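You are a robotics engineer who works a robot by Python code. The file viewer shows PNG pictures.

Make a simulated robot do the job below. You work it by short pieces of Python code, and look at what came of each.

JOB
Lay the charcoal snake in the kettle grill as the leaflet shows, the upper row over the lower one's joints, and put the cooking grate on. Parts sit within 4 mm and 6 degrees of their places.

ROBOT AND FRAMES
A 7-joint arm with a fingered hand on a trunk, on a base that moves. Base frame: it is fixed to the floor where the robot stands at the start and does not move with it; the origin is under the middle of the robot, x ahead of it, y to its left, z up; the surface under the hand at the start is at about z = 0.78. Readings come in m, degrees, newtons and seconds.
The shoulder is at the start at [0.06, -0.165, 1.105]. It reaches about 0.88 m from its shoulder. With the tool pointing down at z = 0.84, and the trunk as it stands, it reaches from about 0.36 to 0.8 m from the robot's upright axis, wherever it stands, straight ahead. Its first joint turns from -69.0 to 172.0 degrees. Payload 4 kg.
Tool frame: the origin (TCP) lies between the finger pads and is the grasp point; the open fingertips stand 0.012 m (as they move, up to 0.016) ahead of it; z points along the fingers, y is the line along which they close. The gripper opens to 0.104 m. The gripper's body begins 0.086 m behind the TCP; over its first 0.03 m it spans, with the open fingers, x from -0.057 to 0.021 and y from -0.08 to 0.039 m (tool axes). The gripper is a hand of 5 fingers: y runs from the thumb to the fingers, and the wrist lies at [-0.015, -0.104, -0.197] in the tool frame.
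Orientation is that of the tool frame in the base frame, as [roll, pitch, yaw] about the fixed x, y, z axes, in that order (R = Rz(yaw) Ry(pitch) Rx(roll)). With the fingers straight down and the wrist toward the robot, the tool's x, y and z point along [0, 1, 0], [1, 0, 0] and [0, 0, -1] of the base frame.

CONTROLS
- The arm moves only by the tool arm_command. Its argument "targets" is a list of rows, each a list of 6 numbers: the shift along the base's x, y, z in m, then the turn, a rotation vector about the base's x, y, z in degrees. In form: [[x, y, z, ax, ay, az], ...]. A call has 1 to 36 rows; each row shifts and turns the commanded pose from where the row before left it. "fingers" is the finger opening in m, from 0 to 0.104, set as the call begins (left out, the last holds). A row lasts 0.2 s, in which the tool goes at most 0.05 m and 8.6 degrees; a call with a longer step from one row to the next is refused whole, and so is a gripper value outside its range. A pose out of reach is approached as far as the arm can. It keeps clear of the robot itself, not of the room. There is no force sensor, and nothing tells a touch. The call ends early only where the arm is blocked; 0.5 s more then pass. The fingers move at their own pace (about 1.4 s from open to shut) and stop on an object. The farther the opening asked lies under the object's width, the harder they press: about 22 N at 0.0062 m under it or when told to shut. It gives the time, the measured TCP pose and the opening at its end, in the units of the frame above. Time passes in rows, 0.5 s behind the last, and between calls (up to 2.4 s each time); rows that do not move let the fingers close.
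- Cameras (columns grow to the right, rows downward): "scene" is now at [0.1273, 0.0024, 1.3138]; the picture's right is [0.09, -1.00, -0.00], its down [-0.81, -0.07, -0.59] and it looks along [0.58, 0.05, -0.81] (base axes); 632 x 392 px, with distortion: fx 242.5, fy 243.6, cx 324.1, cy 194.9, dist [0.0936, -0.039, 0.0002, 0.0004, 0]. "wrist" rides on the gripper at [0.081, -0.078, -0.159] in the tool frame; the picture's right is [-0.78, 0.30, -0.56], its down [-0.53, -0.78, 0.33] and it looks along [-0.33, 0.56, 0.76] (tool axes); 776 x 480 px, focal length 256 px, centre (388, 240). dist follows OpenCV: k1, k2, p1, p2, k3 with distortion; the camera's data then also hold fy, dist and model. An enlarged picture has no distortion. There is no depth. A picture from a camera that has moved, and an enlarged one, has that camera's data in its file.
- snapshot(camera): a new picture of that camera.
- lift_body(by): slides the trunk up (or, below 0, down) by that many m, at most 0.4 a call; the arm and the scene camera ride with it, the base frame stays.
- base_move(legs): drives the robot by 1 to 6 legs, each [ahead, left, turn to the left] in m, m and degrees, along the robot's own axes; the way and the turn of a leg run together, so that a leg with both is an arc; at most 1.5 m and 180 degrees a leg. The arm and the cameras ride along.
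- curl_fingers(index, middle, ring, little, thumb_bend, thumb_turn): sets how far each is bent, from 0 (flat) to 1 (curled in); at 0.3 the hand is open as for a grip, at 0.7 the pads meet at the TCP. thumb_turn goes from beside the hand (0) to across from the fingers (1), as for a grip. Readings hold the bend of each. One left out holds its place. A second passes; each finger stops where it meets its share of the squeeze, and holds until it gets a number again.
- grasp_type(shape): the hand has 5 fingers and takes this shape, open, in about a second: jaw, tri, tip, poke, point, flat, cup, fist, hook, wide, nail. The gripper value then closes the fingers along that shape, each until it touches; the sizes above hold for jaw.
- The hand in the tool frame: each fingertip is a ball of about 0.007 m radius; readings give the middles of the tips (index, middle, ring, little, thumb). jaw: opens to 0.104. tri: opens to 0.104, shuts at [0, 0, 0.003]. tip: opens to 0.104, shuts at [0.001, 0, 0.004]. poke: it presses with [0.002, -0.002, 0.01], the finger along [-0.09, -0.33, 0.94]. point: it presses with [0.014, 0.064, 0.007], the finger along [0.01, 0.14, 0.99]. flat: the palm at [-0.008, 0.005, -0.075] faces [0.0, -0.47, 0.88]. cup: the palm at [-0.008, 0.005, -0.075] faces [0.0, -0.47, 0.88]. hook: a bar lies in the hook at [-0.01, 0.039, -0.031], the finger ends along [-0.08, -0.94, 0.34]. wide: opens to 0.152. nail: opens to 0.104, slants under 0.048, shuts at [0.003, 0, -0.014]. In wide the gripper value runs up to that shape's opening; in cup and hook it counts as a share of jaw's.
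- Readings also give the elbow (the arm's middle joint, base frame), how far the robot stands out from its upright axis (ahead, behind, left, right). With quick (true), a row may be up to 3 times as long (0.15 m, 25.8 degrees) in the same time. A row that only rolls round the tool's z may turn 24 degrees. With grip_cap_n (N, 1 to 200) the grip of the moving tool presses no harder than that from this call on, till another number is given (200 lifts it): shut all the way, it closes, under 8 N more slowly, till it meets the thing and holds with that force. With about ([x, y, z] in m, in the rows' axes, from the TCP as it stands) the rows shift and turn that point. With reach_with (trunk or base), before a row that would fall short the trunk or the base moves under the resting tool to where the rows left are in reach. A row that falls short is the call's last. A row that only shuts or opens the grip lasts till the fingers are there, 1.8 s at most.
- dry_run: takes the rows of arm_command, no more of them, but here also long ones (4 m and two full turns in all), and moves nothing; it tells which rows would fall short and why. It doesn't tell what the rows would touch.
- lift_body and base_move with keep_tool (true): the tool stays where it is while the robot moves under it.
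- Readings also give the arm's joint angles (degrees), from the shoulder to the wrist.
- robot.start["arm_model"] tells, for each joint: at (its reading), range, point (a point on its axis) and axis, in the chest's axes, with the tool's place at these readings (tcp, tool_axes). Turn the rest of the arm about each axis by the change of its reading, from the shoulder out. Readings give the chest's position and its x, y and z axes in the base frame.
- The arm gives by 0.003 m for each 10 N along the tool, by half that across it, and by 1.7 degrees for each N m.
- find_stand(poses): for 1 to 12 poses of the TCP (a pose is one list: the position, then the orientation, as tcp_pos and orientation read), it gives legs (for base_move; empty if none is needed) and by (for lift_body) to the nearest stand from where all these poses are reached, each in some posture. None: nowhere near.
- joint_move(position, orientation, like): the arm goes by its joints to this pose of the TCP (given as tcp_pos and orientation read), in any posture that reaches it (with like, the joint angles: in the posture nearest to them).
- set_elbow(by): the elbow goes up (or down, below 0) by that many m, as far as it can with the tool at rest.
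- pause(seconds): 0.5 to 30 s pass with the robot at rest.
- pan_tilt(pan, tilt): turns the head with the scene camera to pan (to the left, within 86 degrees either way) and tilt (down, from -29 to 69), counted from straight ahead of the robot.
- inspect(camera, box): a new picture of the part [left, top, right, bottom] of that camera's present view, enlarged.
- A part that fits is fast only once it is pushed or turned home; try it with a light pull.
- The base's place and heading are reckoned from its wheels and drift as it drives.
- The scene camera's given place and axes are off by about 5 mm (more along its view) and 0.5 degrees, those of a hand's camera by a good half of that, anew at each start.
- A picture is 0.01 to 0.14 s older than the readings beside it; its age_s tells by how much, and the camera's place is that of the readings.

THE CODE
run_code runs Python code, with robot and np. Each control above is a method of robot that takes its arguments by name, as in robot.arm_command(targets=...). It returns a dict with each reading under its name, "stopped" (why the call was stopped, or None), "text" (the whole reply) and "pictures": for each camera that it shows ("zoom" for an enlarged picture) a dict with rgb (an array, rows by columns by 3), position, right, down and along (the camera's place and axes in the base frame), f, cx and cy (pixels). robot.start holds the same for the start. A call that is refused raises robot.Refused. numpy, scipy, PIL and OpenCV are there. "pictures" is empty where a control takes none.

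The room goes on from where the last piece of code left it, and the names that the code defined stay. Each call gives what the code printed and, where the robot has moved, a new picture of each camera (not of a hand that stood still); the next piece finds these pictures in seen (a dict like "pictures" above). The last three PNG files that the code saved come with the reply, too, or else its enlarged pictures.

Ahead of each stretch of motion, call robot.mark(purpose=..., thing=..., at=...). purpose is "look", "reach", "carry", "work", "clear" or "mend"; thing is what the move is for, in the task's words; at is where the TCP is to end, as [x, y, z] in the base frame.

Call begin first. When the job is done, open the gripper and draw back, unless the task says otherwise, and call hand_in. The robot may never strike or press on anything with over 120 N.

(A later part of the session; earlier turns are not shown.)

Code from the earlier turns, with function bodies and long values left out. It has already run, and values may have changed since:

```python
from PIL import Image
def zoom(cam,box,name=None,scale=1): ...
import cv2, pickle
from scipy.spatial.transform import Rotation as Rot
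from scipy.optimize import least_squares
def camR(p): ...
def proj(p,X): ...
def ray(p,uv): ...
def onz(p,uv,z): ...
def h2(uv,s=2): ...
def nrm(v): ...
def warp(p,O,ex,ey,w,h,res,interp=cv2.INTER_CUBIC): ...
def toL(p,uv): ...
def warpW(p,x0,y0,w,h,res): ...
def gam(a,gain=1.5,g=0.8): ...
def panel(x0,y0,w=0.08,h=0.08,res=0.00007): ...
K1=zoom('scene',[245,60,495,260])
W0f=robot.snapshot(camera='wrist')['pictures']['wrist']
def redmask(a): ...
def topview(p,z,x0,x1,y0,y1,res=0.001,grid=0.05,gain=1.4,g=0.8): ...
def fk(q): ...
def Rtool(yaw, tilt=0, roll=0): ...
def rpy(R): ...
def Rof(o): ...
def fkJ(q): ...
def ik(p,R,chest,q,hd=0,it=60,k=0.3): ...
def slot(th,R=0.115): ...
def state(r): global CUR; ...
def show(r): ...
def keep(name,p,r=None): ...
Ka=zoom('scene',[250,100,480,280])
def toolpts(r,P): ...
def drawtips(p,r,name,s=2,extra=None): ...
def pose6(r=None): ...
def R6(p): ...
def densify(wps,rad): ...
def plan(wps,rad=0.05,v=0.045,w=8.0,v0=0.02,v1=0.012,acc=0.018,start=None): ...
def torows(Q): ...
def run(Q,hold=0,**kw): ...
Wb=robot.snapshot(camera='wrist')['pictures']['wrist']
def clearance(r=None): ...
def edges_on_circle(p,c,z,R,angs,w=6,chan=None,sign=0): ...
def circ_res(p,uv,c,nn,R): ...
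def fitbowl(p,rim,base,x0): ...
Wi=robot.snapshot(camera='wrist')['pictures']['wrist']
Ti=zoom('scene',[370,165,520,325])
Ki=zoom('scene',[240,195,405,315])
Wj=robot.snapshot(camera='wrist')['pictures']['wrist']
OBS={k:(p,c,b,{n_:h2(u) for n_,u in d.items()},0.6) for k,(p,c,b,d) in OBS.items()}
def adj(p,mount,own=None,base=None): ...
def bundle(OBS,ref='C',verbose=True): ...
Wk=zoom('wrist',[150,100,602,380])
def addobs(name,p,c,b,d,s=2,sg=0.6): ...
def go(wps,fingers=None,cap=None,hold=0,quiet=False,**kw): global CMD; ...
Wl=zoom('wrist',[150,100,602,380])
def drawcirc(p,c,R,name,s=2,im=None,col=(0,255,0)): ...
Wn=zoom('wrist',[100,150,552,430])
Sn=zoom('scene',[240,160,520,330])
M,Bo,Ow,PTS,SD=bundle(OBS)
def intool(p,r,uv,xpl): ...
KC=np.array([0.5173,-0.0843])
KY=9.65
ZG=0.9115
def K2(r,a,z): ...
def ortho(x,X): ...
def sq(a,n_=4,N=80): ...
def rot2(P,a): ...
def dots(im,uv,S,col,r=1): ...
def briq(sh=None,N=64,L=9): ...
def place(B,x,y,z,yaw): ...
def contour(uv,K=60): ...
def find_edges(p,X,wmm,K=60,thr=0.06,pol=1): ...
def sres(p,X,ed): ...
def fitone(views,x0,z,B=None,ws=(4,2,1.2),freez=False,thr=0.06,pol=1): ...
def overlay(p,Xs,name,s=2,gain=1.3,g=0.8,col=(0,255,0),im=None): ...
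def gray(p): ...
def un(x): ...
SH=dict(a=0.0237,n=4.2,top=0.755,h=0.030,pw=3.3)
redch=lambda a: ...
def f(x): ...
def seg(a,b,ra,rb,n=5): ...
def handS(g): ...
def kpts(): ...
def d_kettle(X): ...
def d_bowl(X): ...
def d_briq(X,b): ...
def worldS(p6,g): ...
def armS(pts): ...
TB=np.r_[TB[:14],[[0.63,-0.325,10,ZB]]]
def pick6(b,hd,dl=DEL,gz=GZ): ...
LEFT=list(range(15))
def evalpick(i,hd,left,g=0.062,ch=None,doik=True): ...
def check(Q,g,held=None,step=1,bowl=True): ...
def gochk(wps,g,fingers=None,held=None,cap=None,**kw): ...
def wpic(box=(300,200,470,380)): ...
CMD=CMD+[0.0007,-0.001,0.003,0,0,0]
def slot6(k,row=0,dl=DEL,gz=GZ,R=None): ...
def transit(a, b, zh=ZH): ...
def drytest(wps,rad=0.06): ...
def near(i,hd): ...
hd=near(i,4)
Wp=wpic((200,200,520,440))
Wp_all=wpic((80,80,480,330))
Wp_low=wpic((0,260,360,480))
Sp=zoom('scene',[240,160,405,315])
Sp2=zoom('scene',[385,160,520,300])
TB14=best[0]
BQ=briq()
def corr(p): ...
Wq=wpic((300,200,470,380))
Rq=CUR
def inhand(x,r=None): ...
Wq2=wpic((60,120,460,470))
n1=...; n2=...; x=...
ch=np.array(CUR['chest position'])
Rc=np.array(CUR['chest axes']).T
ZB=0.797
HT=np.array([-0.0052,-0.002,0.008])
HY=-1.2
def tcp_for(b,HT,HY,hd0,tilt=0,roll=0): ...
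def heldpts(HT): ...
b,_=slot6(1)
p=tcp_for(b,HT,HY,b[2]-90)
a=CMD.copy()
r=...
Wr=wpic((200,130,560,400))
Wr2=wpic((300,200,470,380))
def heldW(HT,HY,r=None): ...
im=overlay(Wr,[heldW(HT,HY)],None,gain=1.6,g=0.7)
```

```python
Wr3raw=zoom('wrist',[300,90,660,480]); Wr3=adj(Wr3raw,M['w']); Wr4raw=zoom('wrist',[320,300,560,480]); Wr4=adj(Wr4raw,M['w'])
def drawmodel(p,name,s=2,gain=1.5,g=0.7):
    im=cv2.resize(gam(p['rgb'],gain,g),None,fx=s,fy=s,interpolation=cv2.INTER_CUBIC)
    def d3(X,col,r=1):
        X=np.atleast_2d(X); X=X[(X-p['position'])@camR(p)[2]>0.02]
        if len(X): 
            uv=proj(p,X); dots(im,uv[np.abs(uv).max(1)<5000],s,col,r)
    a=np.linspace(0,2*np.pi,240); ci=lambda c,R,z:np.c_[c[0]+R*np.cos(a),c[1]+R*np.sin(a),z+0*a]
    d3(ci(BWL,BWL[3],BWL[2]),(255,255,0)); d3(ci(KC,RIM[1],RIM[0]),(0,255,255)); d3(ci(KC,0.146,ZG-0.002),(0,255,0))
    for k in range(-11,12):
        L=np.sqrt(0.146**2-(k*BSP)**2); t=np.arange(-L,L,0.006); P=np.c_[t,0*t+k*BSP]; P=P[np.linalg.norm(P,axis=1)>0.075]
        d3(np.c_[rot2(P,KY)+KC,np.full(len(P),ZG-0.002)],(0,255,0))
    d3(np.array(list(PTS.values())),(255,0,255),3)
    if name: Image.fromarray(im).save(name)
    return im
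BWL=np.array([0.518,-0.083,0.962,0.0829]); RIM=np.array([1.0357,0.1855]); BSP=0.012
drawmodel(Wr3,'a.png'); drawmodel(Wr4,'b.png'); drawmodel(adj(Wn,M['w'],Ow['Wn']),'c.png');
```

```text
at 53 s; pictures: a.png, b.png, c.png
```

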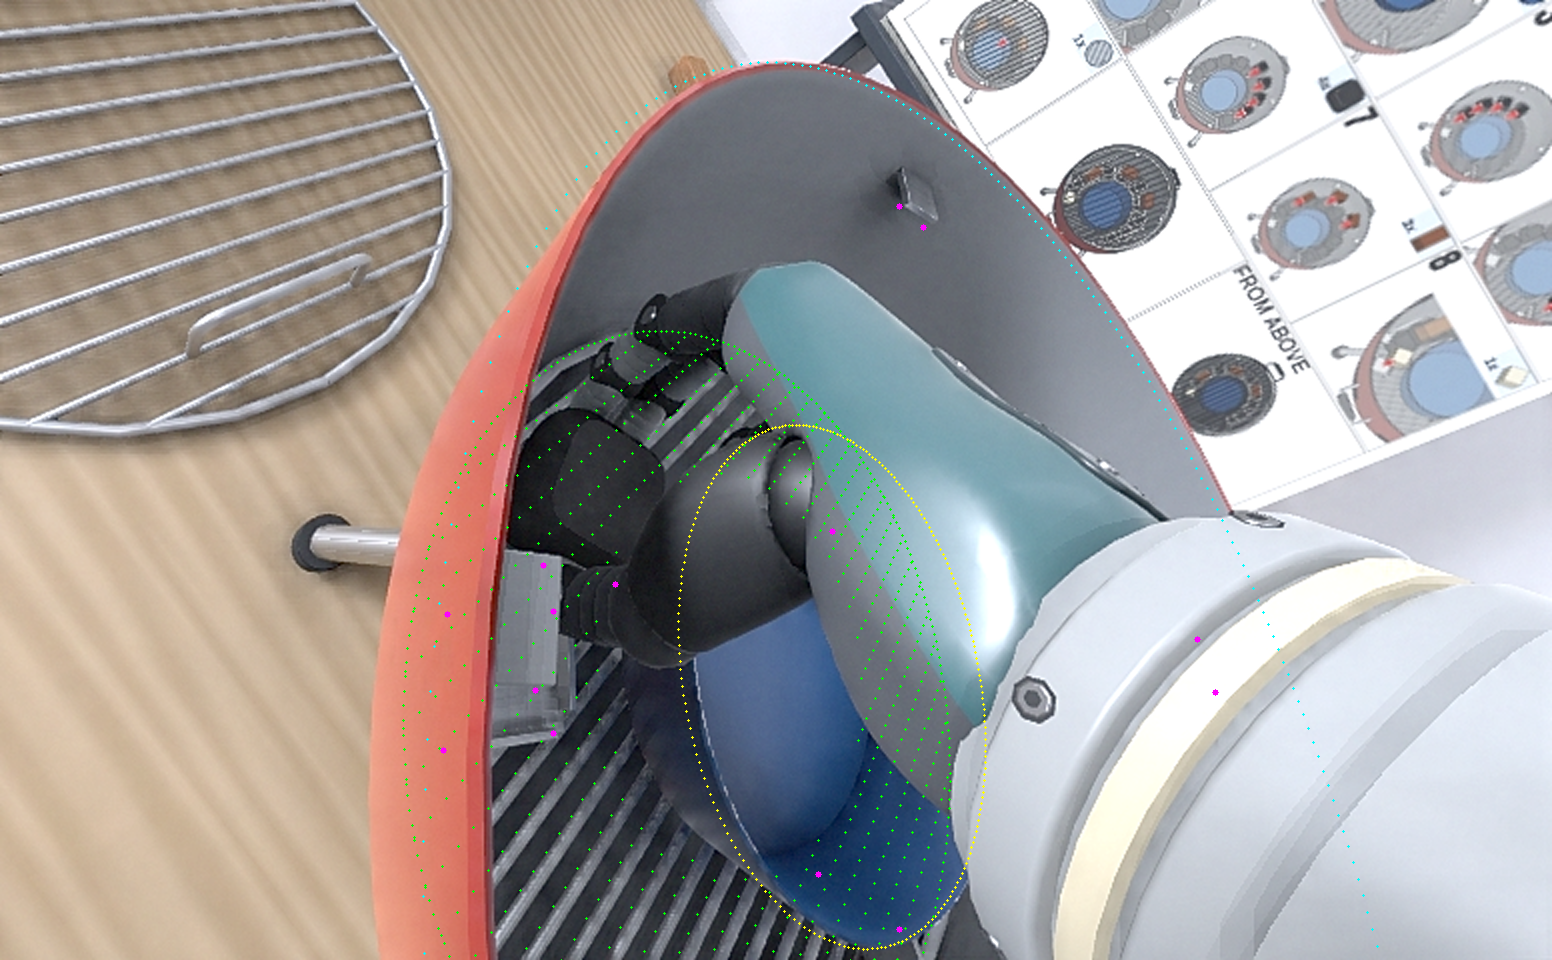

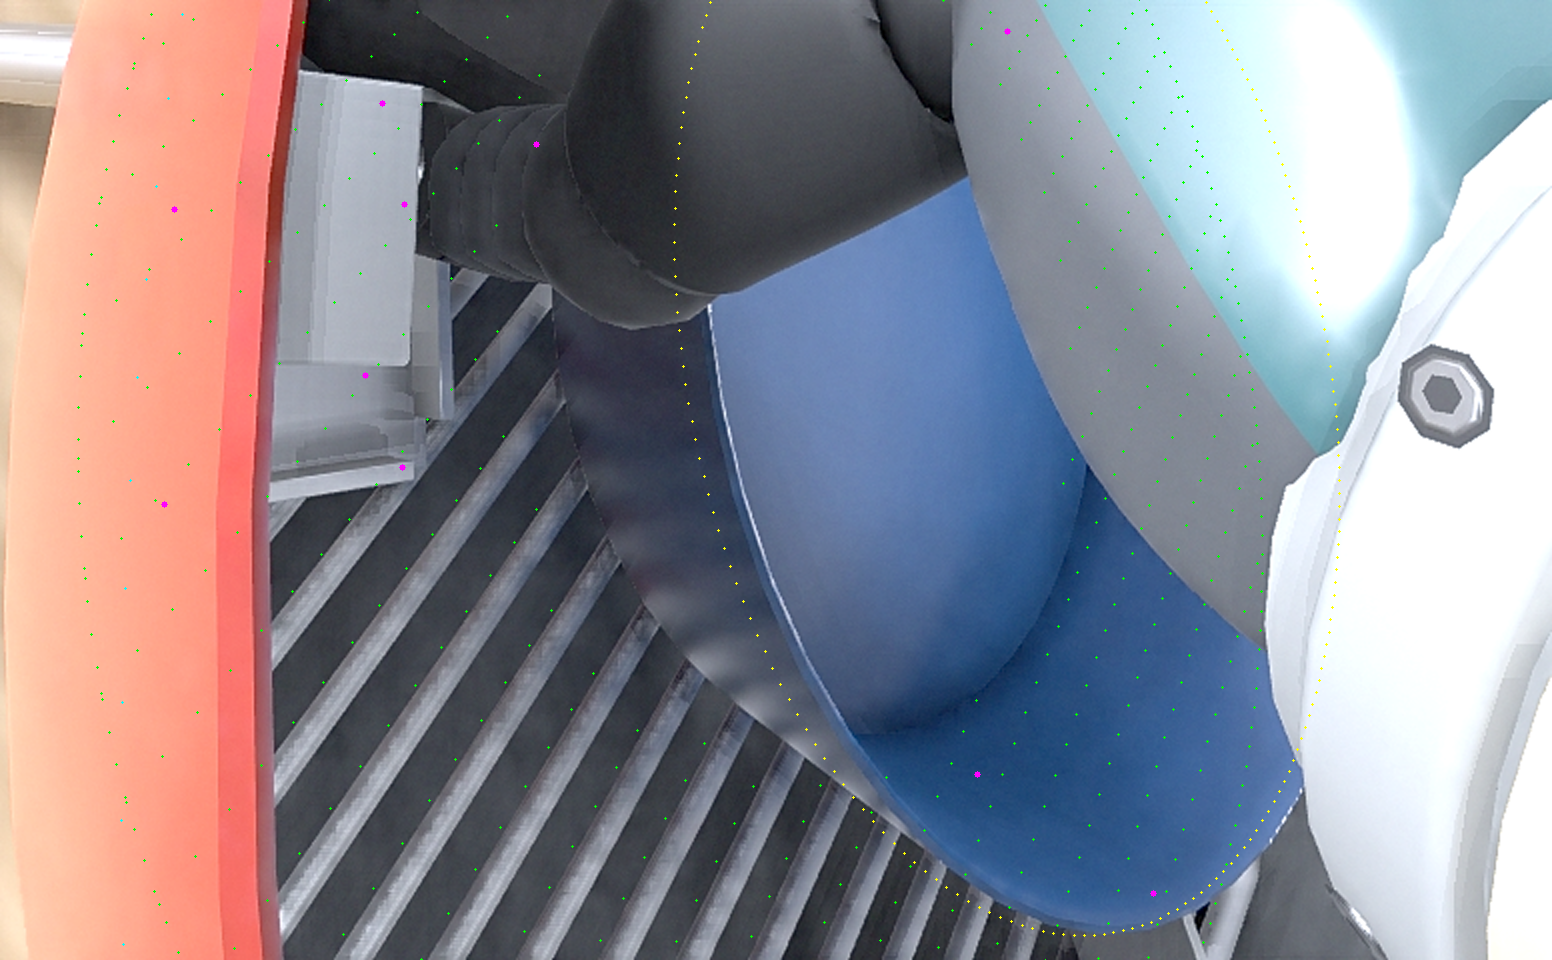

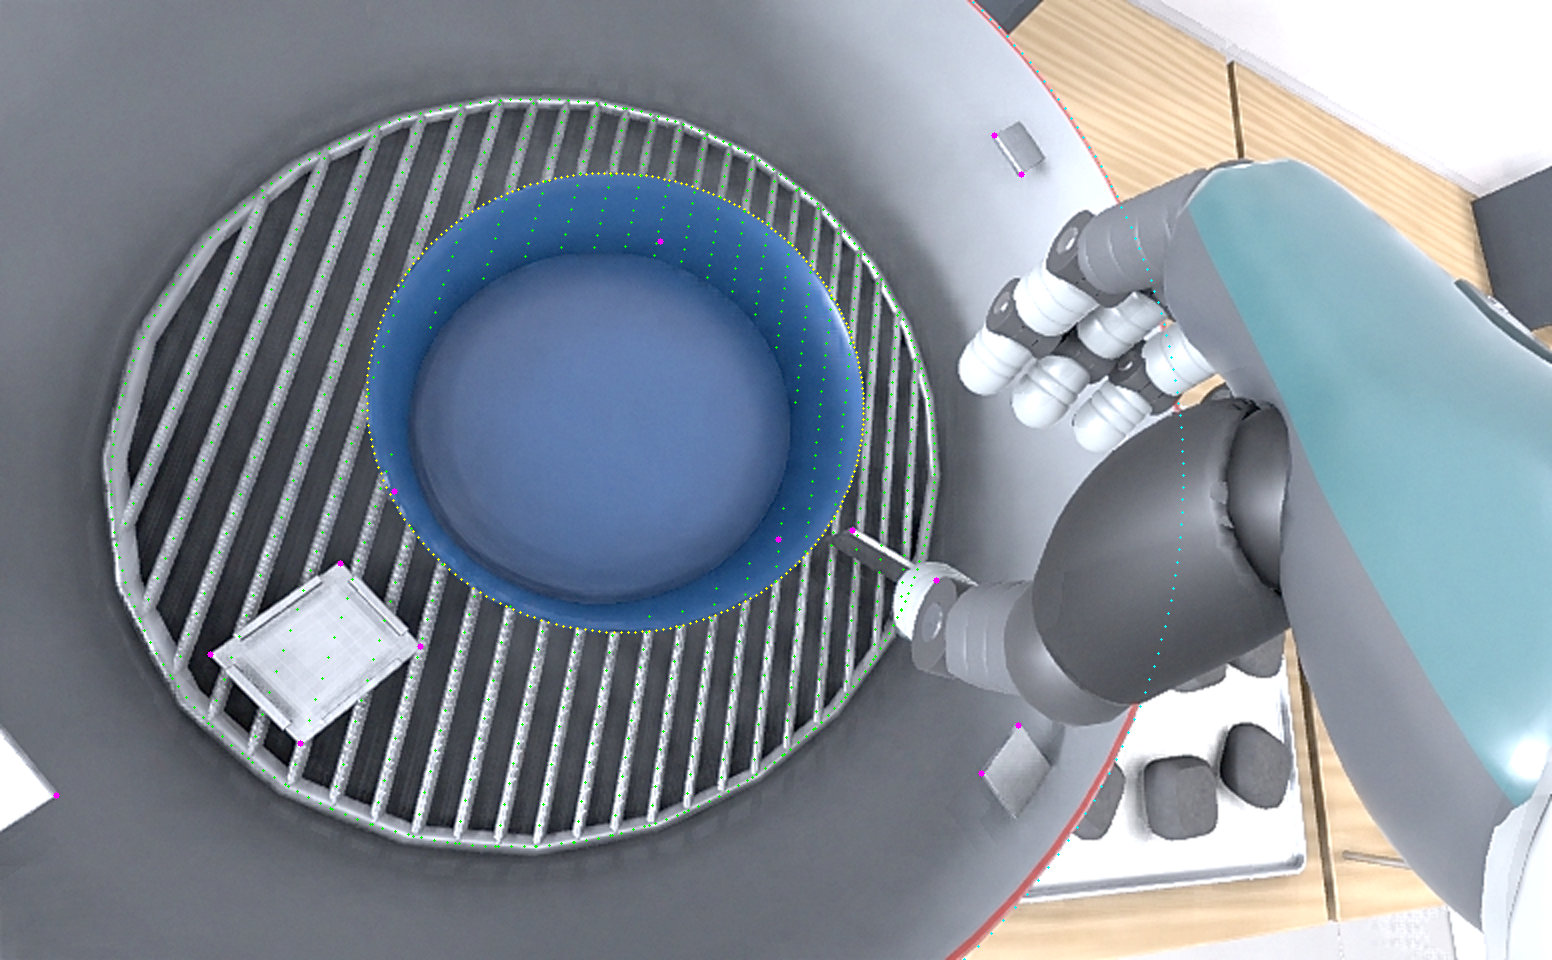

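```python
Sr=zoom('scene',[240,160,405,315]); drawmodel(adj(Sr,M['s']),'a.png'); drawmodel(adj(Sp,M['s']),'b.png');
print(Sr['position'],Sp['position'],Sr['along'],Sp['along'],Sr['right'],Sp['right'])
```

```text
[ 0.2063 -0.0698  1.5191] [ 0.2061 -0.0734  1.5182] [ 0.6134 -0.0353 -0.789 ] [ 0.6135 -0.0335 -0.789 ] [-0.0592 -0.9982 -0.0013] [-0.0592 -0.9982 -0.0037]
at 53 s; pictures: a.png, b.png
```

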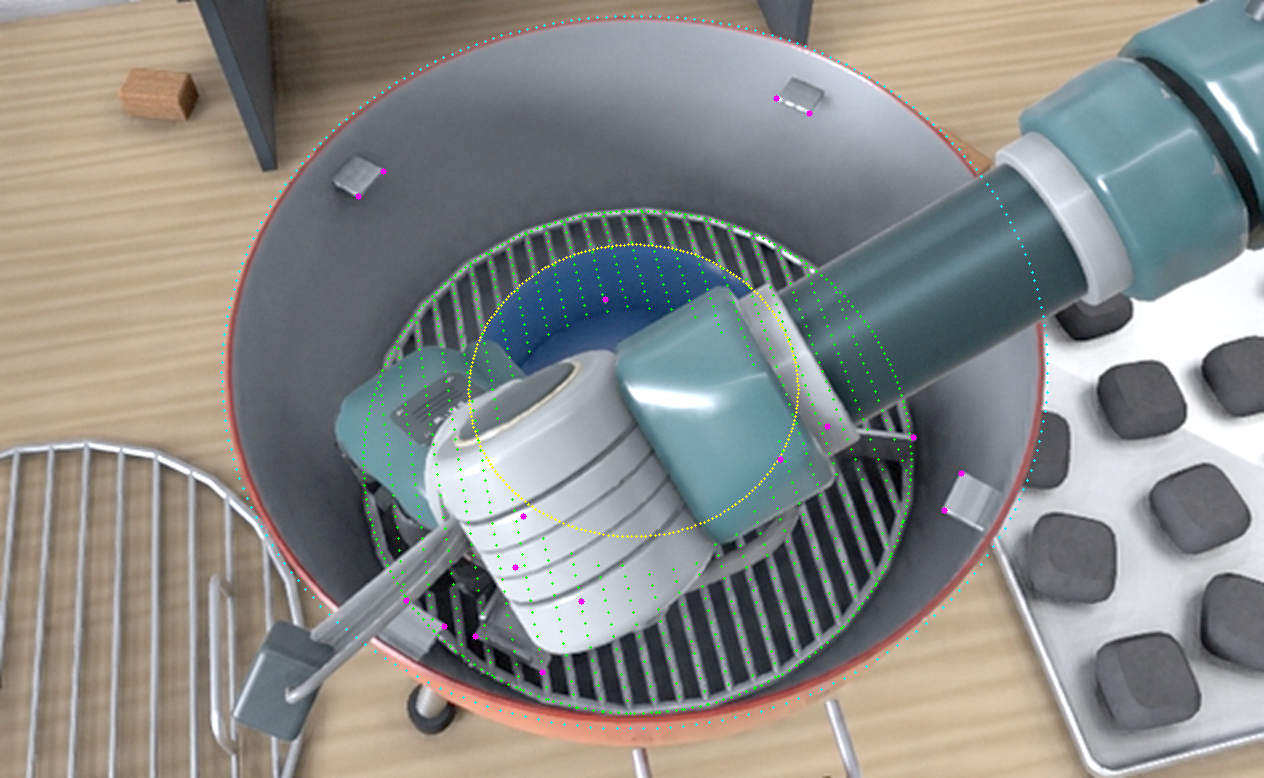

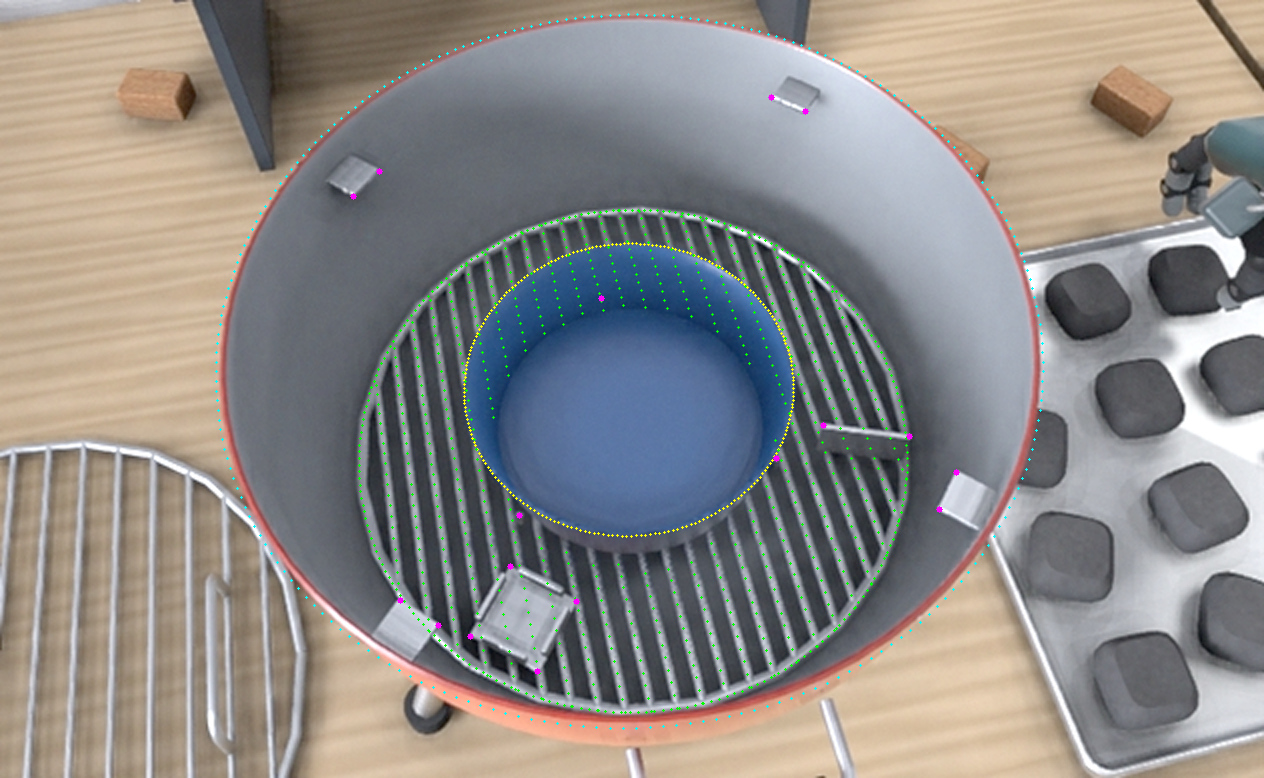

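```python
def raw(p):
    # undo nothing: re-take is free, so only helper for old adjusted pictures
    return p
Wr5raw=zoom('wrist',[200,130,560,400])
addobs('Wr4',Wr4raw,'w','C',dict(NLa=(420,86),NLb=(408,364)))
# merge FL picks of the wider zoom into the same view (same camera pose)
def reuv(p_from,uv,p_to): return proj(p_to,np.array(p_from['position'])+ray(p_from,uv))[0]
OBS['Wr4'][3]['FLa']=reuv(Wr5raw,h2((1252,153)),Wr4raw); OBS['Wr4'][3]['FLb']=reuv(Wr5raw,h2((1297,176)),Wr4raw)
OBS['Wr4']=OBS['Wr4'][:4]+(1.2,)
addobs('Sp',Sp,'s','C',dict(pinL=(519,514),s1=(509,567),s2=(576,601),s3=(538,671),s4=(470,635),stopI=(822,426),stopO=(910,437),NRa=(956,471),NRb=(938,509),NLa=(399,599),NLb=(438,626),FRa=(771,97),FRb=(805,111),FLa=(353,196),FLb=(378,171)))
M2,Bo2,Ow2,PTS2,SD2=bundle(OBS)
for k in PTS2: print(k,np.round((PTS2[k]-PTS[k])*1000,1),end='; ')
old=(PTS,KC.copy(),BWL.copy(),ZG)
sh=np.mean([PTS2[k]-PTS[k] for k in PTS],0); print(sh)
```

```text
w [-1.6 -0.5 -2.2] [0.08 0.   0.03]
s [ 1.1 -1.1  3.2] [ 0.46 -0.35  0.32]
sd w [1.2 1.2 1.5] [0.16 0.13 0.14]
A [ 1.6 -1.7] -0.06
B [-0.4 -2. ] 0.02
W0 [ 0.2 -0.4  0. ] [-0.01  0.09 -0.01] rms 0.43 max 0.98 13
Wbz [-0.2  0.1  0.4] [ 0.02 -0.11  0.01] rms 0.54 max 1.30 13
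Wiz [-0.2 -0.4 -0.8] [-0.08  0.04 -0.  ] rms 0.48 max 1.08 10
Wjz [-0.6 -0.2 -0.7] [ 0.03  0.1  -0.09] rms 0.72 max 2.29 8
K1 [0.1 0.4 0. ] [ 0.03 -0.02  0.01] rms 0.46 max 1.04 13
Ka [-0.3 -0.   0.2] [-0.    0.01  0.02] rms 0.37 max 0.98 15
Ki [ 0.   0.  -0.2] [0.   0.02 0.02] rms 0.40 max 0.98 13
Hb [ 0.1 -0.2  0.1] [-0.03 -0.06 -0.01] rms 0.52 max 1.44 11
Wk [-0.5  0.3  0.7] [-0.1  -0.15  0.01] rms 0.40 max 0.74 6
Sk [-0.1  0.1 -0.1] [-0.02 -0.    0.03] rms 0.33 max 0.68 6
Wn [0.3 0.4 0.8] [ 0.03 -0.12  0.  ] rms 0.50 max 1.30 10
Wl [1.2 0.1 0.5] [0.04 0.06 0.05] rms 0.28 max 0.47 6
Sn [ 0.1 -0.2  0.1] [ 0.05  0.02 -0.08] rms 0.53 max 1.25 11
Wr4 [-0.3  0.  -0.9] [0.01 0.12 0.02] rms 0.85 max 1.32 4
Sp [-0.  -0.1 -0.1] [-0. -0.  0.] rms 0.26 max 0.61 15
FLa [1.3 2.1 0.5]; FLb [-1.   2.1  3.8]; FRa [1.3 2.6 0.4]; FRb [1.4 2.6 0.3]; NLa [1.5 2.1 1. ]; NLb [1.4 1.9 1.3]; NRa [1.6 2.6 0.3]; NRb [1.6 2.6 0.3]; pinF [1.1 2.6 1.3]; pinL [1.4 2.4 1.2]; pinR [1.5 2.8 0.8]; s1 [1.5 2.4 1.2]; s2 [1.6 2.5 1.1]; s3 [1.6 2.4 1.2]; s4 [1.6 2.3 1.5]; stopI [1.4 2.8 0.7]; stopO [1.6 2.8 0.5]; [0.0013 0.0025 0.001 ]
at 53 s; pictures: 160_zoom.png
```

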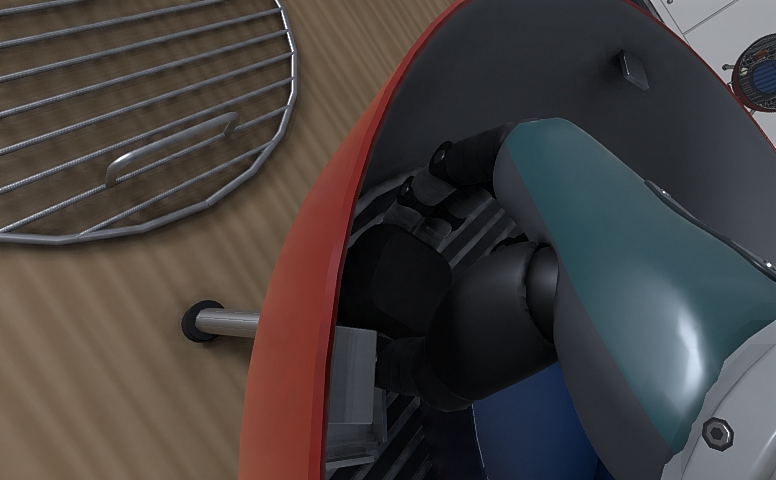

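```python
Mold={k:v.copy() for k,v in M.items()}
def adj(p,mount,own=None,base=None):
    rw=p.get('_raw') or {k:np.array(p[k],float) for k in ('position','right','down','along')}
    R=camR(rw); pos=rw['position']+R.T@mount[:3]; R=Rot.from_rotvec(mount[3:]).as_matrix().T@R
    if own is not None:
        pos=pos+own[:3]; R=R@Rot.from_rotvec(own[3:]).as_matrix().T
    if base is not None:
        Rz=Rot.from_rotvec([0,0,base[2]]).as_matrix(); pos=Rz@pos+[base[0],base[1],0]; R=R@Rz.T
    q=dict(p); q['_raw']=rw; q['position']=pos; q['right'],q['down'],q['along']=R; return q
def unadj(p,mount):
    R=Rot.from_rotvec(mount[3:]).as_matrix()@camR(p); q=dict(p); q['position']=np.array(p['position'])-R.T@mount[:3]; q['right'],q['down'],q['along']=R; return q
for nm in ('Wp','Wp_all','Wp_low','Wp_wood','Wp_cube','Wpf','Wq','Wq2','Wq_wood','Wr','Wr2','pWt'): globals()[nm]=unadj(globals()[nm],Mold['w'])
def rim_edges(p,c,r,z,wmm=7,N=180):
    img=p['rgb'].astype(np.float32); F=(img[...,0]-0.5*(img[...,1]+img[...,2]))/(img.sum(2)+30); Hh,Ww=F.shape; out=[]
    for a in np.linspace(0,2*np.pi,N,endpoint=False):
        X=np.array([[c[0]+r*np.cos(a+k*0.004),c[1]+r*np.sin(a+k*0.004),z] for k in (0,1)]+[[c[0]+(r+.001)*np.cos(a),c[1]+(r+.001)*np.sin(a),z]])
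        d=(X[0]-p['position'])@camR(p)[2]
        if d<0.03: continue
        u=proj(p,X); T=nrm(u[1]-u[0]); Nn=np.array([T[1],-T[0]]); Nn*=np.sign(Nn@(u[2]-u[0])); ppm=p['f']/d/1000; w=max(4,wmm*ppm)
        t=np.arange(-w,w,0.25); S_=u[0]+t[:,None]*Nn
        if S_.min()<2 or S_[:,0].max()>Ww-3 or S_[:,1].max()>Hh-3: continue
        v=sum(cv2.remap(F,(S_+k*T)[None,:,0].astype(np.float32),(S_+k*T)[None,:,1].astype(np.float32),cv2.INTER_LINEAR)[0] for k in (-1,0,1))/3
        if v.max()<0.17 or v[:4].mean()>0.04: continue
        lo=v[:4].mean(); j=np.argmax(v>0.15); pk=v[j:j+10].max(); th=(lo+pk)/2; j=np.argmax(v>th)
        if j<4: continue
        tt=t[j-1]+0.25*(th-v[j-1])/(v[j]-v[j-1]); out.append(u[0]+tt*Nn)
    return np.array(out).reshape(-1,2)
def rim_res(p,E,c,r,z):
    if len(E)==0: return np.zeros(0)
    d=ray(p,E); o=p['position']; X=o+d*((z-o[2])/d[:,2])[:,None]; rad=X[:,:2]-c; rr=np.linalg.norm(rad,axis=1); T=np.c_[-rad[:,1],rad[:,0],0*rr]/rr[:,None]
    n_=np.cross(T,d); n_/=np.linalg.norm(n_,axis=1)[:,None]
    return (rr-r)*np.abs((n_[:,:2]*rad).sum(1)/rr)*1000
M,Bo,Ow,PTS=M2,Bo2,Ow2,PTS2
KC=np.mean([PTS[k] for k in PTS if k[:2] in('FR','FL','NR','NL')]+[PTS[k] for k in ('pinL','pinF','pinR')],0)[:2]; print(KC)
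RP={'W0':W0f,'Wbz':Wb,'Wiz':Wi,'Wjz':Wj,'Wk':Wk,'Wl':Wl,'Wn':Wn,'Wr4':Wr3raw,'Sp':Sp,'Ki':Ki,'K1':K1,'Ka':Ka,'Sn':Sn}
PA={k:adj(p,M[OBS[k][1]],Ow[k],Bo[OBS[k][2]]) for k,p in RP.items()}
RE={k:rim_edges(p,KC,0.181,1.036) for k,p in PA.items()}
s=least_squares(lambda x:np.concatenate([rim_res(PA[k],RE[k],x[:2],x[2],x[3]) for k in PA]),[*KC,0.181,1.036],x_scale=0.001,loss='cauchy',f_scale=0.5); print(s.x); RX=s.x
import matplotlib; matplotlib.use('Agg'); import matplotlib.pyplot as plt
plt.figure(figsize=(13,7))
for k in PA:
    X=onz(PA[k],RE[k],RX[3]); plt.plot(np.degrees(np.arctan2(X[:,1]-RX[1],X[:,0]-RX[0])),rim_res(PA[k],RE[k],RX[:2],RX[2],RX[3]),'.' if k[0]=='W' else 'x',label=k)
plt.ylim(-3,3); plt.legend(ncol=7); plt.grid(); plt.savefig('a.png'); plt.close()
```

```text
[ 0.5185 -0.082 ]
[ 0.5188 -0.082   0.1807  1.0374]
Traceback (most recent call last):
  File "code53", line 39, in <module>
    import matplotlib; matplotlib.use('Agg'); import matplotlib.pyplot as plt
    ^^^^^^^^^^^^^^^^^
ModuleNotFoundError: No module named 'matplotlib'
at 53 s; pictures: none, as the robot has not moved
```

```python
def sectors(p,E,x):
    X=onz(p,E,x[3]); a=np.degrees(np.arctan2(X[:,1]-x[1],X[:,0]-x[0]))%360; r_=rim_res(p,E,x[:2],x[2],x[3])
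    return ' '.join('%5.1f'%np.median(r_[(a>=s0)&(a<s0+20)]) if ((a>=s0)&(a<s0+20)).sum()>2 else '    .' for s0 in range(0,360,20))
for k in PA: print('%4s'%k,sectors(PA[k],RE[k],RX))
def register(p,verbose=True,use_rot=True):
    # per-picture correction from the kettle's rim; p is a picture adjusted by the mount only
    own=np.zeros(6); q=p
    for w in (7,4):
        E=rim_edges(q,RX[:2],RX[2],RX[3],wmm=w)
        if len(E)<15: print('no rim'); return p,own
        sg=0.35*np.sqrt(len(E)/12)
        def f(o):
            e=rim_res(adj(p,M[p['_cam']],o),E,RX[:2],RX[2],RX[3])/0.35
            return np.r_[np.sign(e)*np.sqrt(np.log1p(e*e))*0.35/sg,o[:3]/0.0012,o[3:]/np.radians(0.1)]
        own=least_squares(f,own,x_scale=0.001).x; q=adj(p,M[p['_cam']],own)
    if verbose: print('reg',np.round(own[:3]*1000,1),np.round(np.degrees(own[3:]),2),len(E),'|',sectors(q,E,RX))
    return q,own
def wpic(box=None):
    p=robot.snapshot(camera='wrist')['pictures']['wrist'] if box is None else zoom('wrist',list(box)); p=adj(p,M['w']); p['_cam']='w'; return p
def spic(box=None):
    p=robot.snapshot(camera='scene')['pictures']['scene'] if box is None else zoom('scene',list(box)); p=adj(p,M['s']); p['_cam']='s'; return p
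q_,own=register(wpic((280,90,680,480))); q2_,own2=register(spic((240,160,405,315)))
ZG=0.9125; BWL=np.array([0.5194,-0.0806,0.963,0.0829]); RIM=RX[[3,2]]; KC=RX[:2].copy()*0.5+KC*0.5
drawmodel(adj(Wr4raw,M['w'],own),'a.png');
```

```text
W0   0.0     .     .   0.2   0.3   0.4     .     .   0.0  -0.1  -0.3  -0.7  -1.1  -1.1  -0.5     .     .     .
 Wbz     .     .  -0.0   0.1   0.3   0.3   0.2   0.2   0.2  -0.1  -0.5  -0.9     .     .     .     .     .     .
 Wiz     .   0.0   0.1   0.2   0.2   0.2     .     .     .     .     .     .     .     .     .     .     .     .
 Wjz     .     .  -0.1   0.0  -0.0  -0.3  -0.2     .     .     .     .     .     .     .     .     .     .     .
  Wk     .     .     .     .     .     .   0.2     .     .     .     .     .     .     .   1.4   1.4     .     .
  Wl     .     .     .     .     .     .     .     .     .     .     .     .     .     .   1.4   1.4     .     .
  Wn     .     .     .     .     .     .     .     .     .     .     .   0.3   0.2     .     .     .   0.2     .
 Wr4     .     .     .   0.0   0.2   0.3   0.3   0.3     .     .     .     .     .     .     .     .     .     .
  Sp     .     .  -0.1  -0.1  -0.1  -0.2  -0.3  -0.3  -0.2   0.1   0.1   0.3   0.3   0.1   0.1   0.1     .  -0.1
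  Ki     .     .     .     .   0.1   0.1  -0.0  -0.0   0.0   0.2   0.2   0.3   0.1  -0.0  -0.1     .     .     .
  K1     .     .     .     .  -0.0  -0.2  -0.2   0.1   0.2   0.4   0.3   0.1  -0.1  -0.3  -0.4  -0.2     .     .
  Ka     .     .     .  -0.1  -0.2  -0.3  -0.4   0.0   0.0   0.1   0.0  -0.0  -0.1  -0.2  -0.2     .     .     .
  Sn     .     .   0.1  -0.0   0.0  -0.2  -0.3  -0.5  -0.4  -0.0  -0.0   0.1  -0.0     .     .     .     .     .
reg [-0.1 -0.1 -1.1] [-0.    0.04 -0.  ] 46 |     .     .     .   0.0   0.0  -0.0  -0.0   0.1     .     .     .     .     .     .     .     .     .     .
reg [-0.1  0.2 -0.1] [-0.02  0.    0.01] 115 |     .     .   0.0   0.1   0.1   0.0  -0.1  -0.2   0.0   0.1   0.1   0.0  -0.0     .  -0.1  -0.1     .     .
at 53 s; pictures: a.png
```

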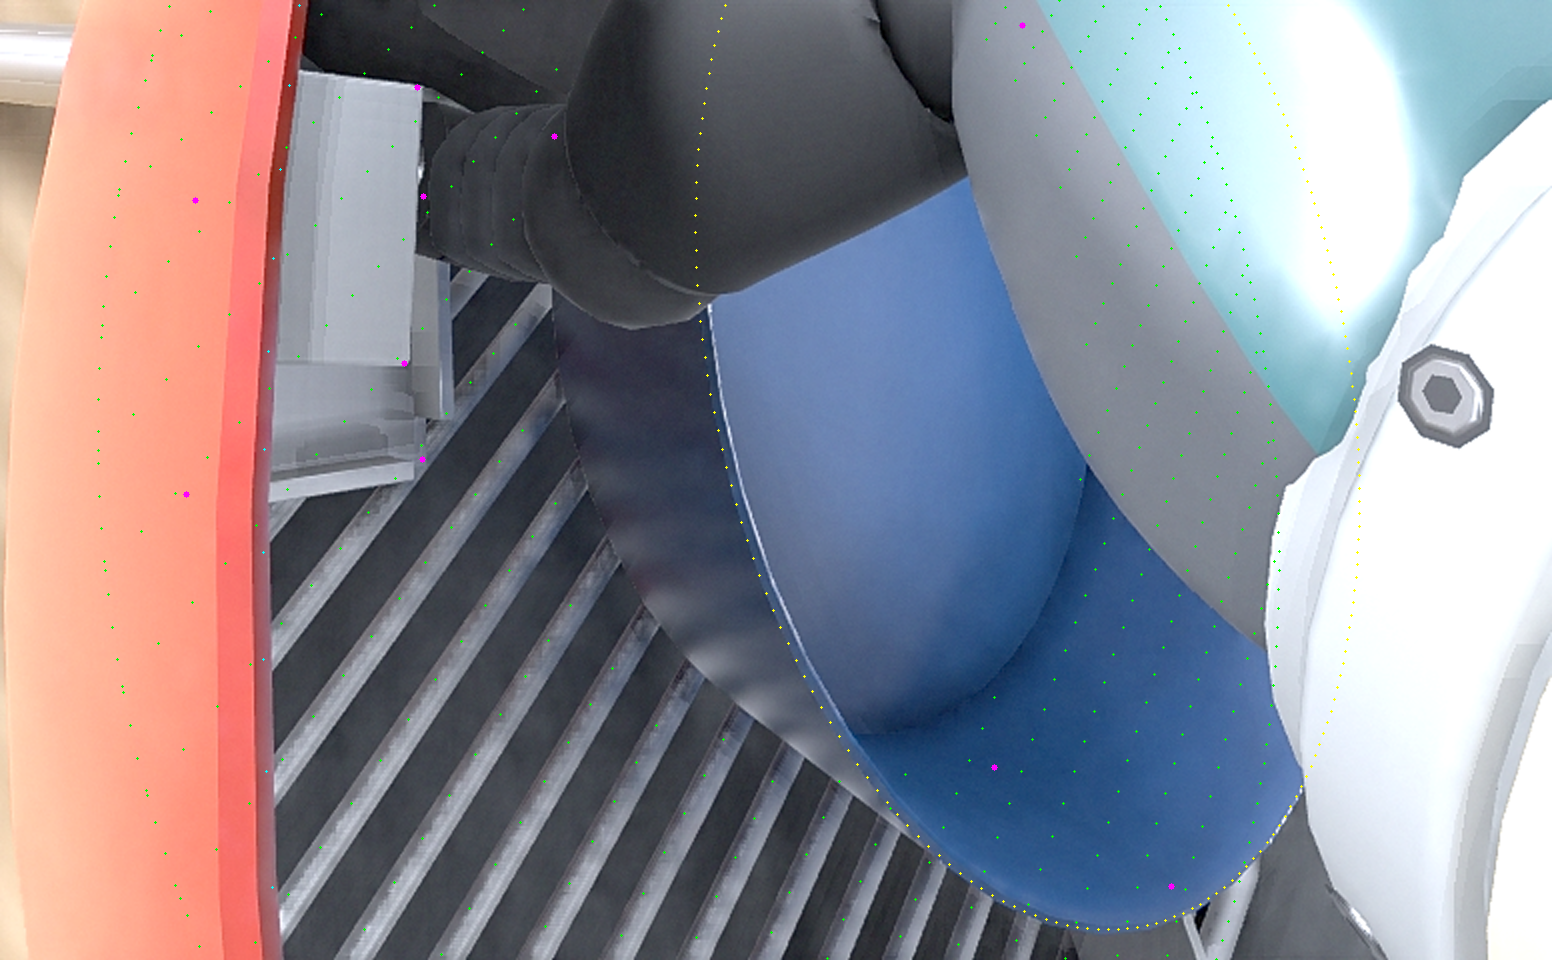

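```python
def rim_edges(p,c,r,z,wmm=7,N=180):
    img=p['rgb'].astype(np.float32); F=(img[...,0]-0.5*(img[...,1]+img[...,2]))/(img.sum(2)+30); Hh,Ww=F.shape; out=[]
    for a in np.linspace(0,2*np.pi,N,endpoint=False):
        X=np.array([[c[0]+r*np.cos(a+k*0.004),c[1]+r*np.sin(a+k*0.004),z] for k in (0,1)]+[[c[0]+(r+.001)*np.cos(a),c[1]+(r+.001)*np.sin(a),z]])
        d=(X[0]-p['position'])@camR(p)[2]
        if d<0.03: continue
        u=proj(p,X); T=nrm(u[1]-u[0]); Nn=np.array([T[1],-T[0]]); Nn*=np.sign(Nn@(u[2]-u[0])); ppm=p['f']/d/1000; w=max(4,wmm*ppm)
        t=np.arange(-w,w,0.25); S_=u[0]+t[:,None]*Nn
        if S_.min()<2 or S_[:,0].max()>Ww-3 or S_[:,1].max()>Hh-3: continue
        v=sum(cv2.remap(F,(S_+k*T)[None,:,0].astype(np.float32),(S_+k*T)[None,:,1].astype(np.float32),cv2.INTER_LINEAR)[0] for k in (-1,0,1))/3
        lo=v[:4].mean()
        if v.max()-lo<0.11 or lo>0.04 or v.max()<0.08: continue
        j=np.argmax(v>lo+0.09); pk=v[j:j+10].max(); th=(lo+pk)/2; j=np.argmax(v>th)
        if j<4: continue
        tt=t[j-1]+0.25*(th-v[j-1])/(v[j]-v[j-1]); out.append(u[0]+tt*Nn)
    return np.array(out).reshape(-1,2)
# tray poses in the new gauge
pTi=adj(Ti,M['s'],Ow['Ki']); pSp2=adj(Sp2,M['s'],Ow['Sp']); Wq2a=adj(Wq2,M['w']); Wpa=adj(Wp_all,M['w']); Wpl=adj(Wp_low,M['w']); Wqa=adj(Wq,M['w']); Wpp=adj(Wp,M['w'])
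for j in (0,3,4,14): print(j,[np.round((fitone([p_],TB[j],ZB,freez=True)[0]-TB[j])*[1e3,1e3,1,1e3],1) for p_ in (Wq2a,Wpa if j in(0,14) else Wpp)],np.round((fitone([pTi,pSp2],TB[j],ZB)[0]-TB[j])*[1e3,1e3,1,1e3],1))
def held_from_tray(pz,pw,i,others):
    dz=[]
    for j in others:
        uv=proj(pw,TB[j,[0,1,3]])[0]
        if not(60<uv[0]<716 and 60<uv[1]<420): continue
        x,n1,n2=fitone([pw],TB[j],ZB,freez=True)
        if n1>=44: dz.append(x[3]-ZB)
    x0,n1,n2=fitone([pz],TB[i],ZB+(np.median(dz) if dz else 0),ws=(6,4,2,1.2))
    print('dz',np.round(np.array(dz)*1000,1),'fit',n1,n2,'moved',np.round((x0-TB[i])*[1e3,1e3,1,1e3],1))
    R=camR(pz); return (R@Rot.from_euler('z',x0[2],degrees=True).as_matrix(),R@(x0[[0,1,3]]-pz['position'])),x0
HC,x0=held_from_tray(Wqa,Wq2a,1,LEFT); print(inhand(x0,Rq))
def heldpose(p,HC):
    R=camR(p).T; Rb=R@HC[0]; t=R@HC[1]+p['position']
    return np.array([t[0],t[1],np.degrees(np.arctan2(Rb[1,0],Rb[0,0])),t[2]]),Rb,t
def heldX(p,HC,B=None): _,Rb,t=heldpose(p,HC); return (BQ if B is None else B)@Rb.T+t
def offs(x,b,sym=90):
    d=x-b; d[2]=(d[2]+sym/2)%sym-sym/2; return d
def rtan(x,b,sym=90):
    d=offs(x,b,sym); th=np.degrees(np.arctan2(b[1]-KC[1],b[0]-KC[0])); v=rot2(d[:2],-th); return 'radial %.1f, along snake %.1f, yaw %.1f, z %.1f'%(v[0]*1e3,-v[1]*1e3,d[2],d[3]*1e3)
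def look_place(b,box=(280,60,700,480),sym=90):
    q,own=register(wpic(box)); x,_,_=heldpose(q,HC); print('held - place:',rtan(x,b,sym)); return q,own,x
b,_=slot6(1); q_,own,x=look_place(b); overlay(adj(Wr2,M['w'],own),[heldX(q_,HC)],'a.png',gain=1.8,g=0.7)
def fix(x,b,up,sym=90):
    d=offs(x,b,sym); return CMD+[-d[0],-d[1],-d[3]+up,-d[2],0,0]
r=go([fix(x,b,0.0015)],v=0.01,v0=0.008,v1=0.005)
q_,own,x=look_place(b)
```

```text
0 [array([ 0.8,  2.7, -0.8, -0.9]), array([ 1.2,  2.3, -0.6,  0.4])] [ 0.3  4.   0.2 -0. ]
3 [array([ 0.9,  2.5, -0.2, -1.3]), array([ 1.1,  2.2, -0.2,  0.3])] [ 0.6  4.2  0.3 -0. ]
4 [array([ 0.8,  2.5, -0.5, -1.1]), array([ 1.1,  2.1, -0.3,  0.5])] [ 0.4  4.6  0.7 -0. ]
14 [array([ 0.7,  3. , -0.2, -0.8]), array([ 1.1,  2.6, -0.1,  0.5])] [ -2.5  -4.1 -13.9   0. ]
dz [-0.9 -1.3 -1.1 -0.8] fit 33 43 moved [ 2.5  2.4 -1.1 -1. ]
(array([-0.0036, -0.0002,  0.0087]), np.float64(-1.2035943920448489))
reg [-0.3 -0.2 -1.1] [-0.    0.03 -0.01] 79 |  -0.1  -0.0   0.0   0.0   0.0  -0.0  -0.1   0.0     .     .     .     .     .     .     .     .     .   0.0
held - place: radial 0.9, along snake 0.8, yaw 0.0, z 18.3
at [ 0.451   0.0165  0.938  35.8005  0.3    -0.1   ] err mm [1.3 1.2 0.3] [-0.   0.3 -0.1] gap 0.0424 q [82.8, 21.9, -118.9, 125.1, -155.4, 63.7, -89.8] elb [0.4495, -0.3409, 1.2582] t 54.2
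reg [-0.5  0.3 -0. ] [-0.02 -0.02 -0.  ] 84 |  -0.1   0.0  -0.0   0.1  -0.0  -0.0  -0.0  -0.0     .     .     .     .     .     .     .     .     .  -0.1
held - place: radial -0.4, along snake 0.6, yaw -0.1, z 1.6
at 54 s; pictures: scene, wrist, a.png
```

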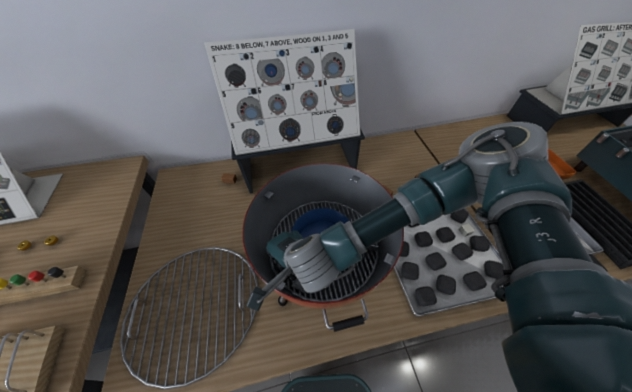

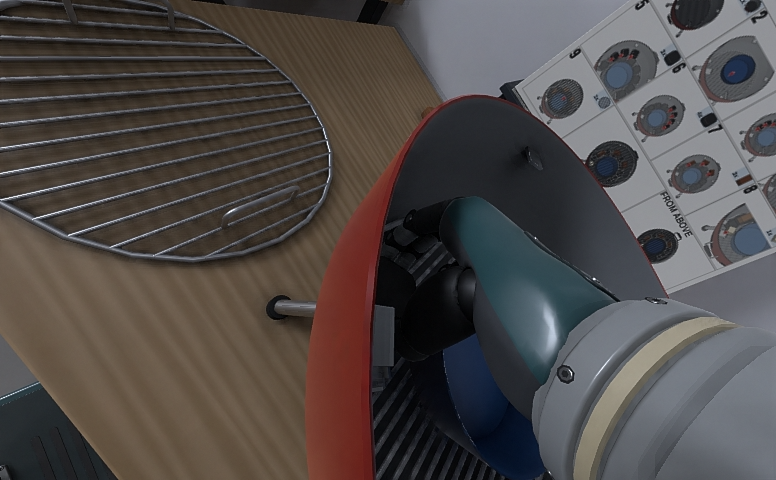

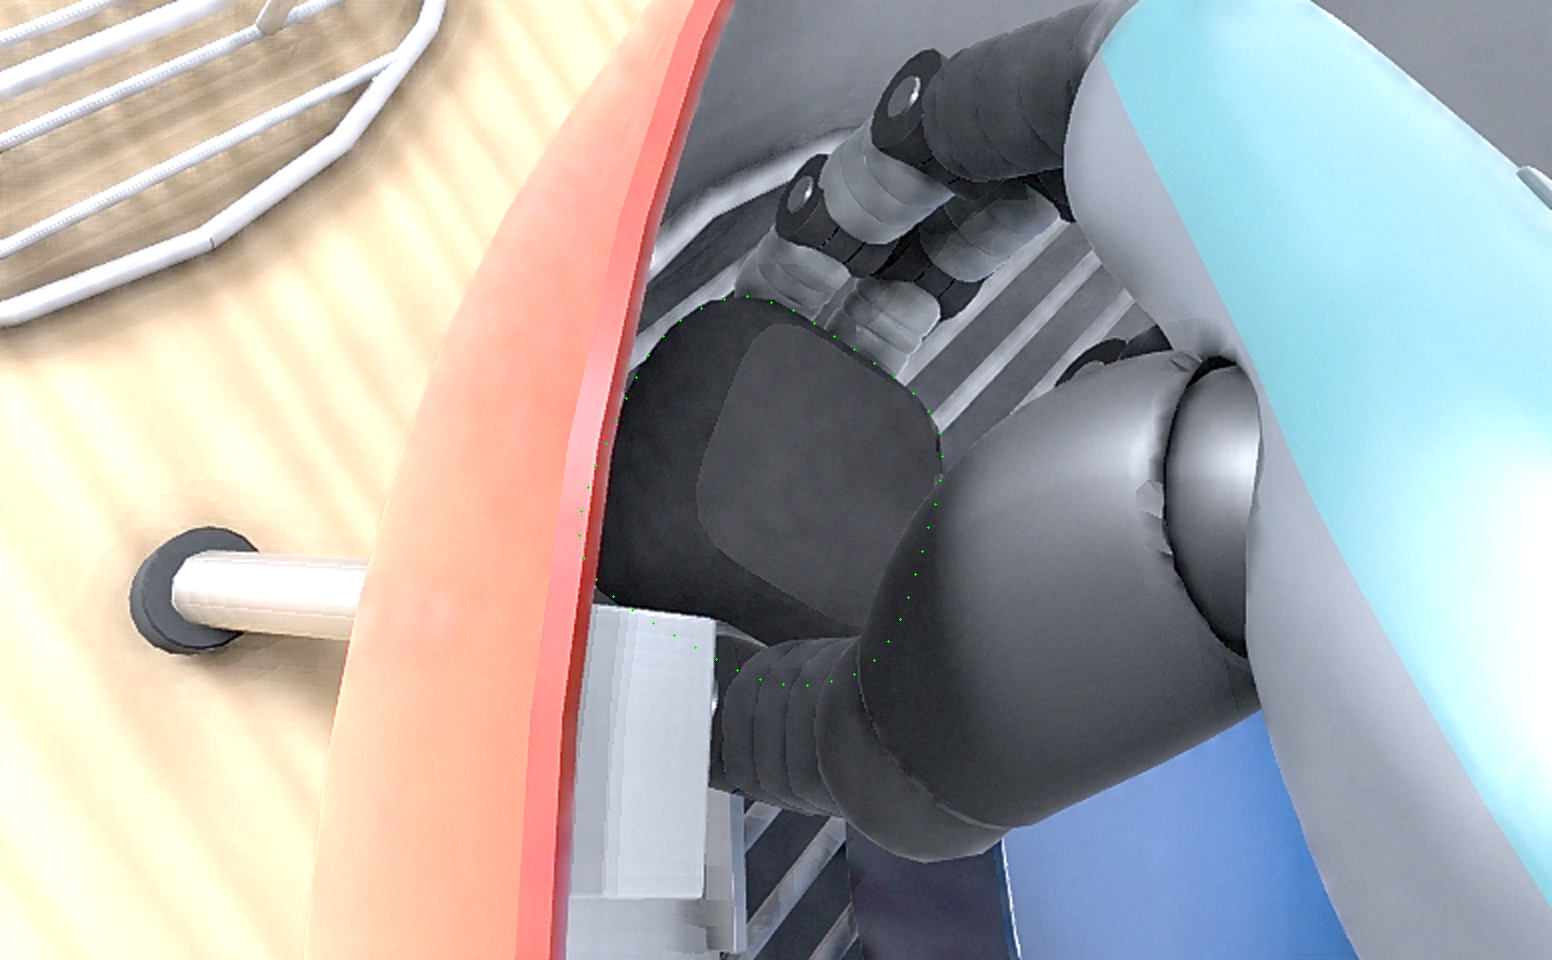

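```python
TB[:,0]+=0.0010; TB[:,1]+=0.0026; ZB=0.7967; TB[:,3]=ZB
robot.mark(purpose='clear',thing='briquette 1 of the lower row',at=list(map(float,CMD[:3]+[0,0,0.14])))
r=state(robot.arm_command(targets=[[0]*6],fingers=0.051)); print(r['finger_gap'],r['fingertips'],r['bend'],r['clock'])
Ws=wpic((300,200,470,380)); overlay(Ws,[heldX(Ws,HC)],'a.png',gain=1.8,g=0.7)
i=0; hd=near(i,16); p=pick6(TB[i],hd); a=CMD.copy()
W=[np.r_[a[:2],1.085,a[3]-3,0,0],[0.57,-0.22,1.085,15,0,0],np.r_[p[:2]+[0,-0.02],1.05,hd-5,0,0],p+[0,0,0.04,0,0,0]]
robot.mark(purpose='reach',thing='briquette 2 of the lower row',at=list(map(float,p[:3])))
r=gochk(W,0.051,rad=[0.05,0.08,0.08],v0=0.01,v1=0.015)
Sq,own=register(spic((240,160,405,315)))
Sz=adj(spic((268,240,328,300)),M['s'],own); Sz['_cam']='s'
b,_=slot6(1)
def shot(p,bs,name,xs=(),gain=1.8,g=0.7,s=2):
    im=cv2.resize(gam(p['rgb'],gain,g),None,fx=s,fy=s,interpolation=cv2.INTER_CUBIC)
    for L,col in ((bs,(0,255,0)),(xs,(255,0,0))):
        for b in L:
            X=place(BQ,*b[[0,1,3,2]]); dots(im,contour(proj(p,X),48)[0],s,col); dots(im,proj(p,X[-64::2]),s,col)
    Image.fromarray(im).save(name)
x,n1,n2=fitone([Sz],b,b[3],thr=0.03); print(rtan(x,b),n1,n2); shot(Sz,[b],'b.png')
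```

```text
0.0502 [[0.0092, 0.032, 0.0049], [-0.009, 0.0329, 0.0031], [-0.0248, -0.0077, -0.0595], [-0.0376, -0.0083, -0.0659], [-0.0001, -0.034, 0.0026]] [0.51, 0.51, 0.98, 0.99, 0.51, 1.0] 55.5
rows 20 ik 0 hand 18 arm 59 held 1000 bowl 7 | every row is in reach | q [  72.   59. -112.   78. -105.   15. -163.]
at [ 0.6519 -0.3948  0.844  15.9997  0.1     0.2   ] err mm [ 2.2 -1.8 -1.2] [0.  0.1 0.2] gap 0.0502 q [78.4, 57.1, -121.8, 78.6, -107.5, 11.6, -156.1] elb [0.3271, -0.5074, 1.258] t 60.8
reg [-0.1  0.2 -0.1] [-0.01 -0.01  0.01] 180 |  -0.1  -0.1   0.0   0.1   0.1   0.0  -0.2  -0.2  -0.1   0.0   0.0   0.1   0.1  -0.1  -0.1   0.2   0.1  -0.1
radial 0.6, along snake -0.0, yaw 1.2, z 0.0 49 53
at 61 s; pictures: scene, wrist, a.png, b.png
```

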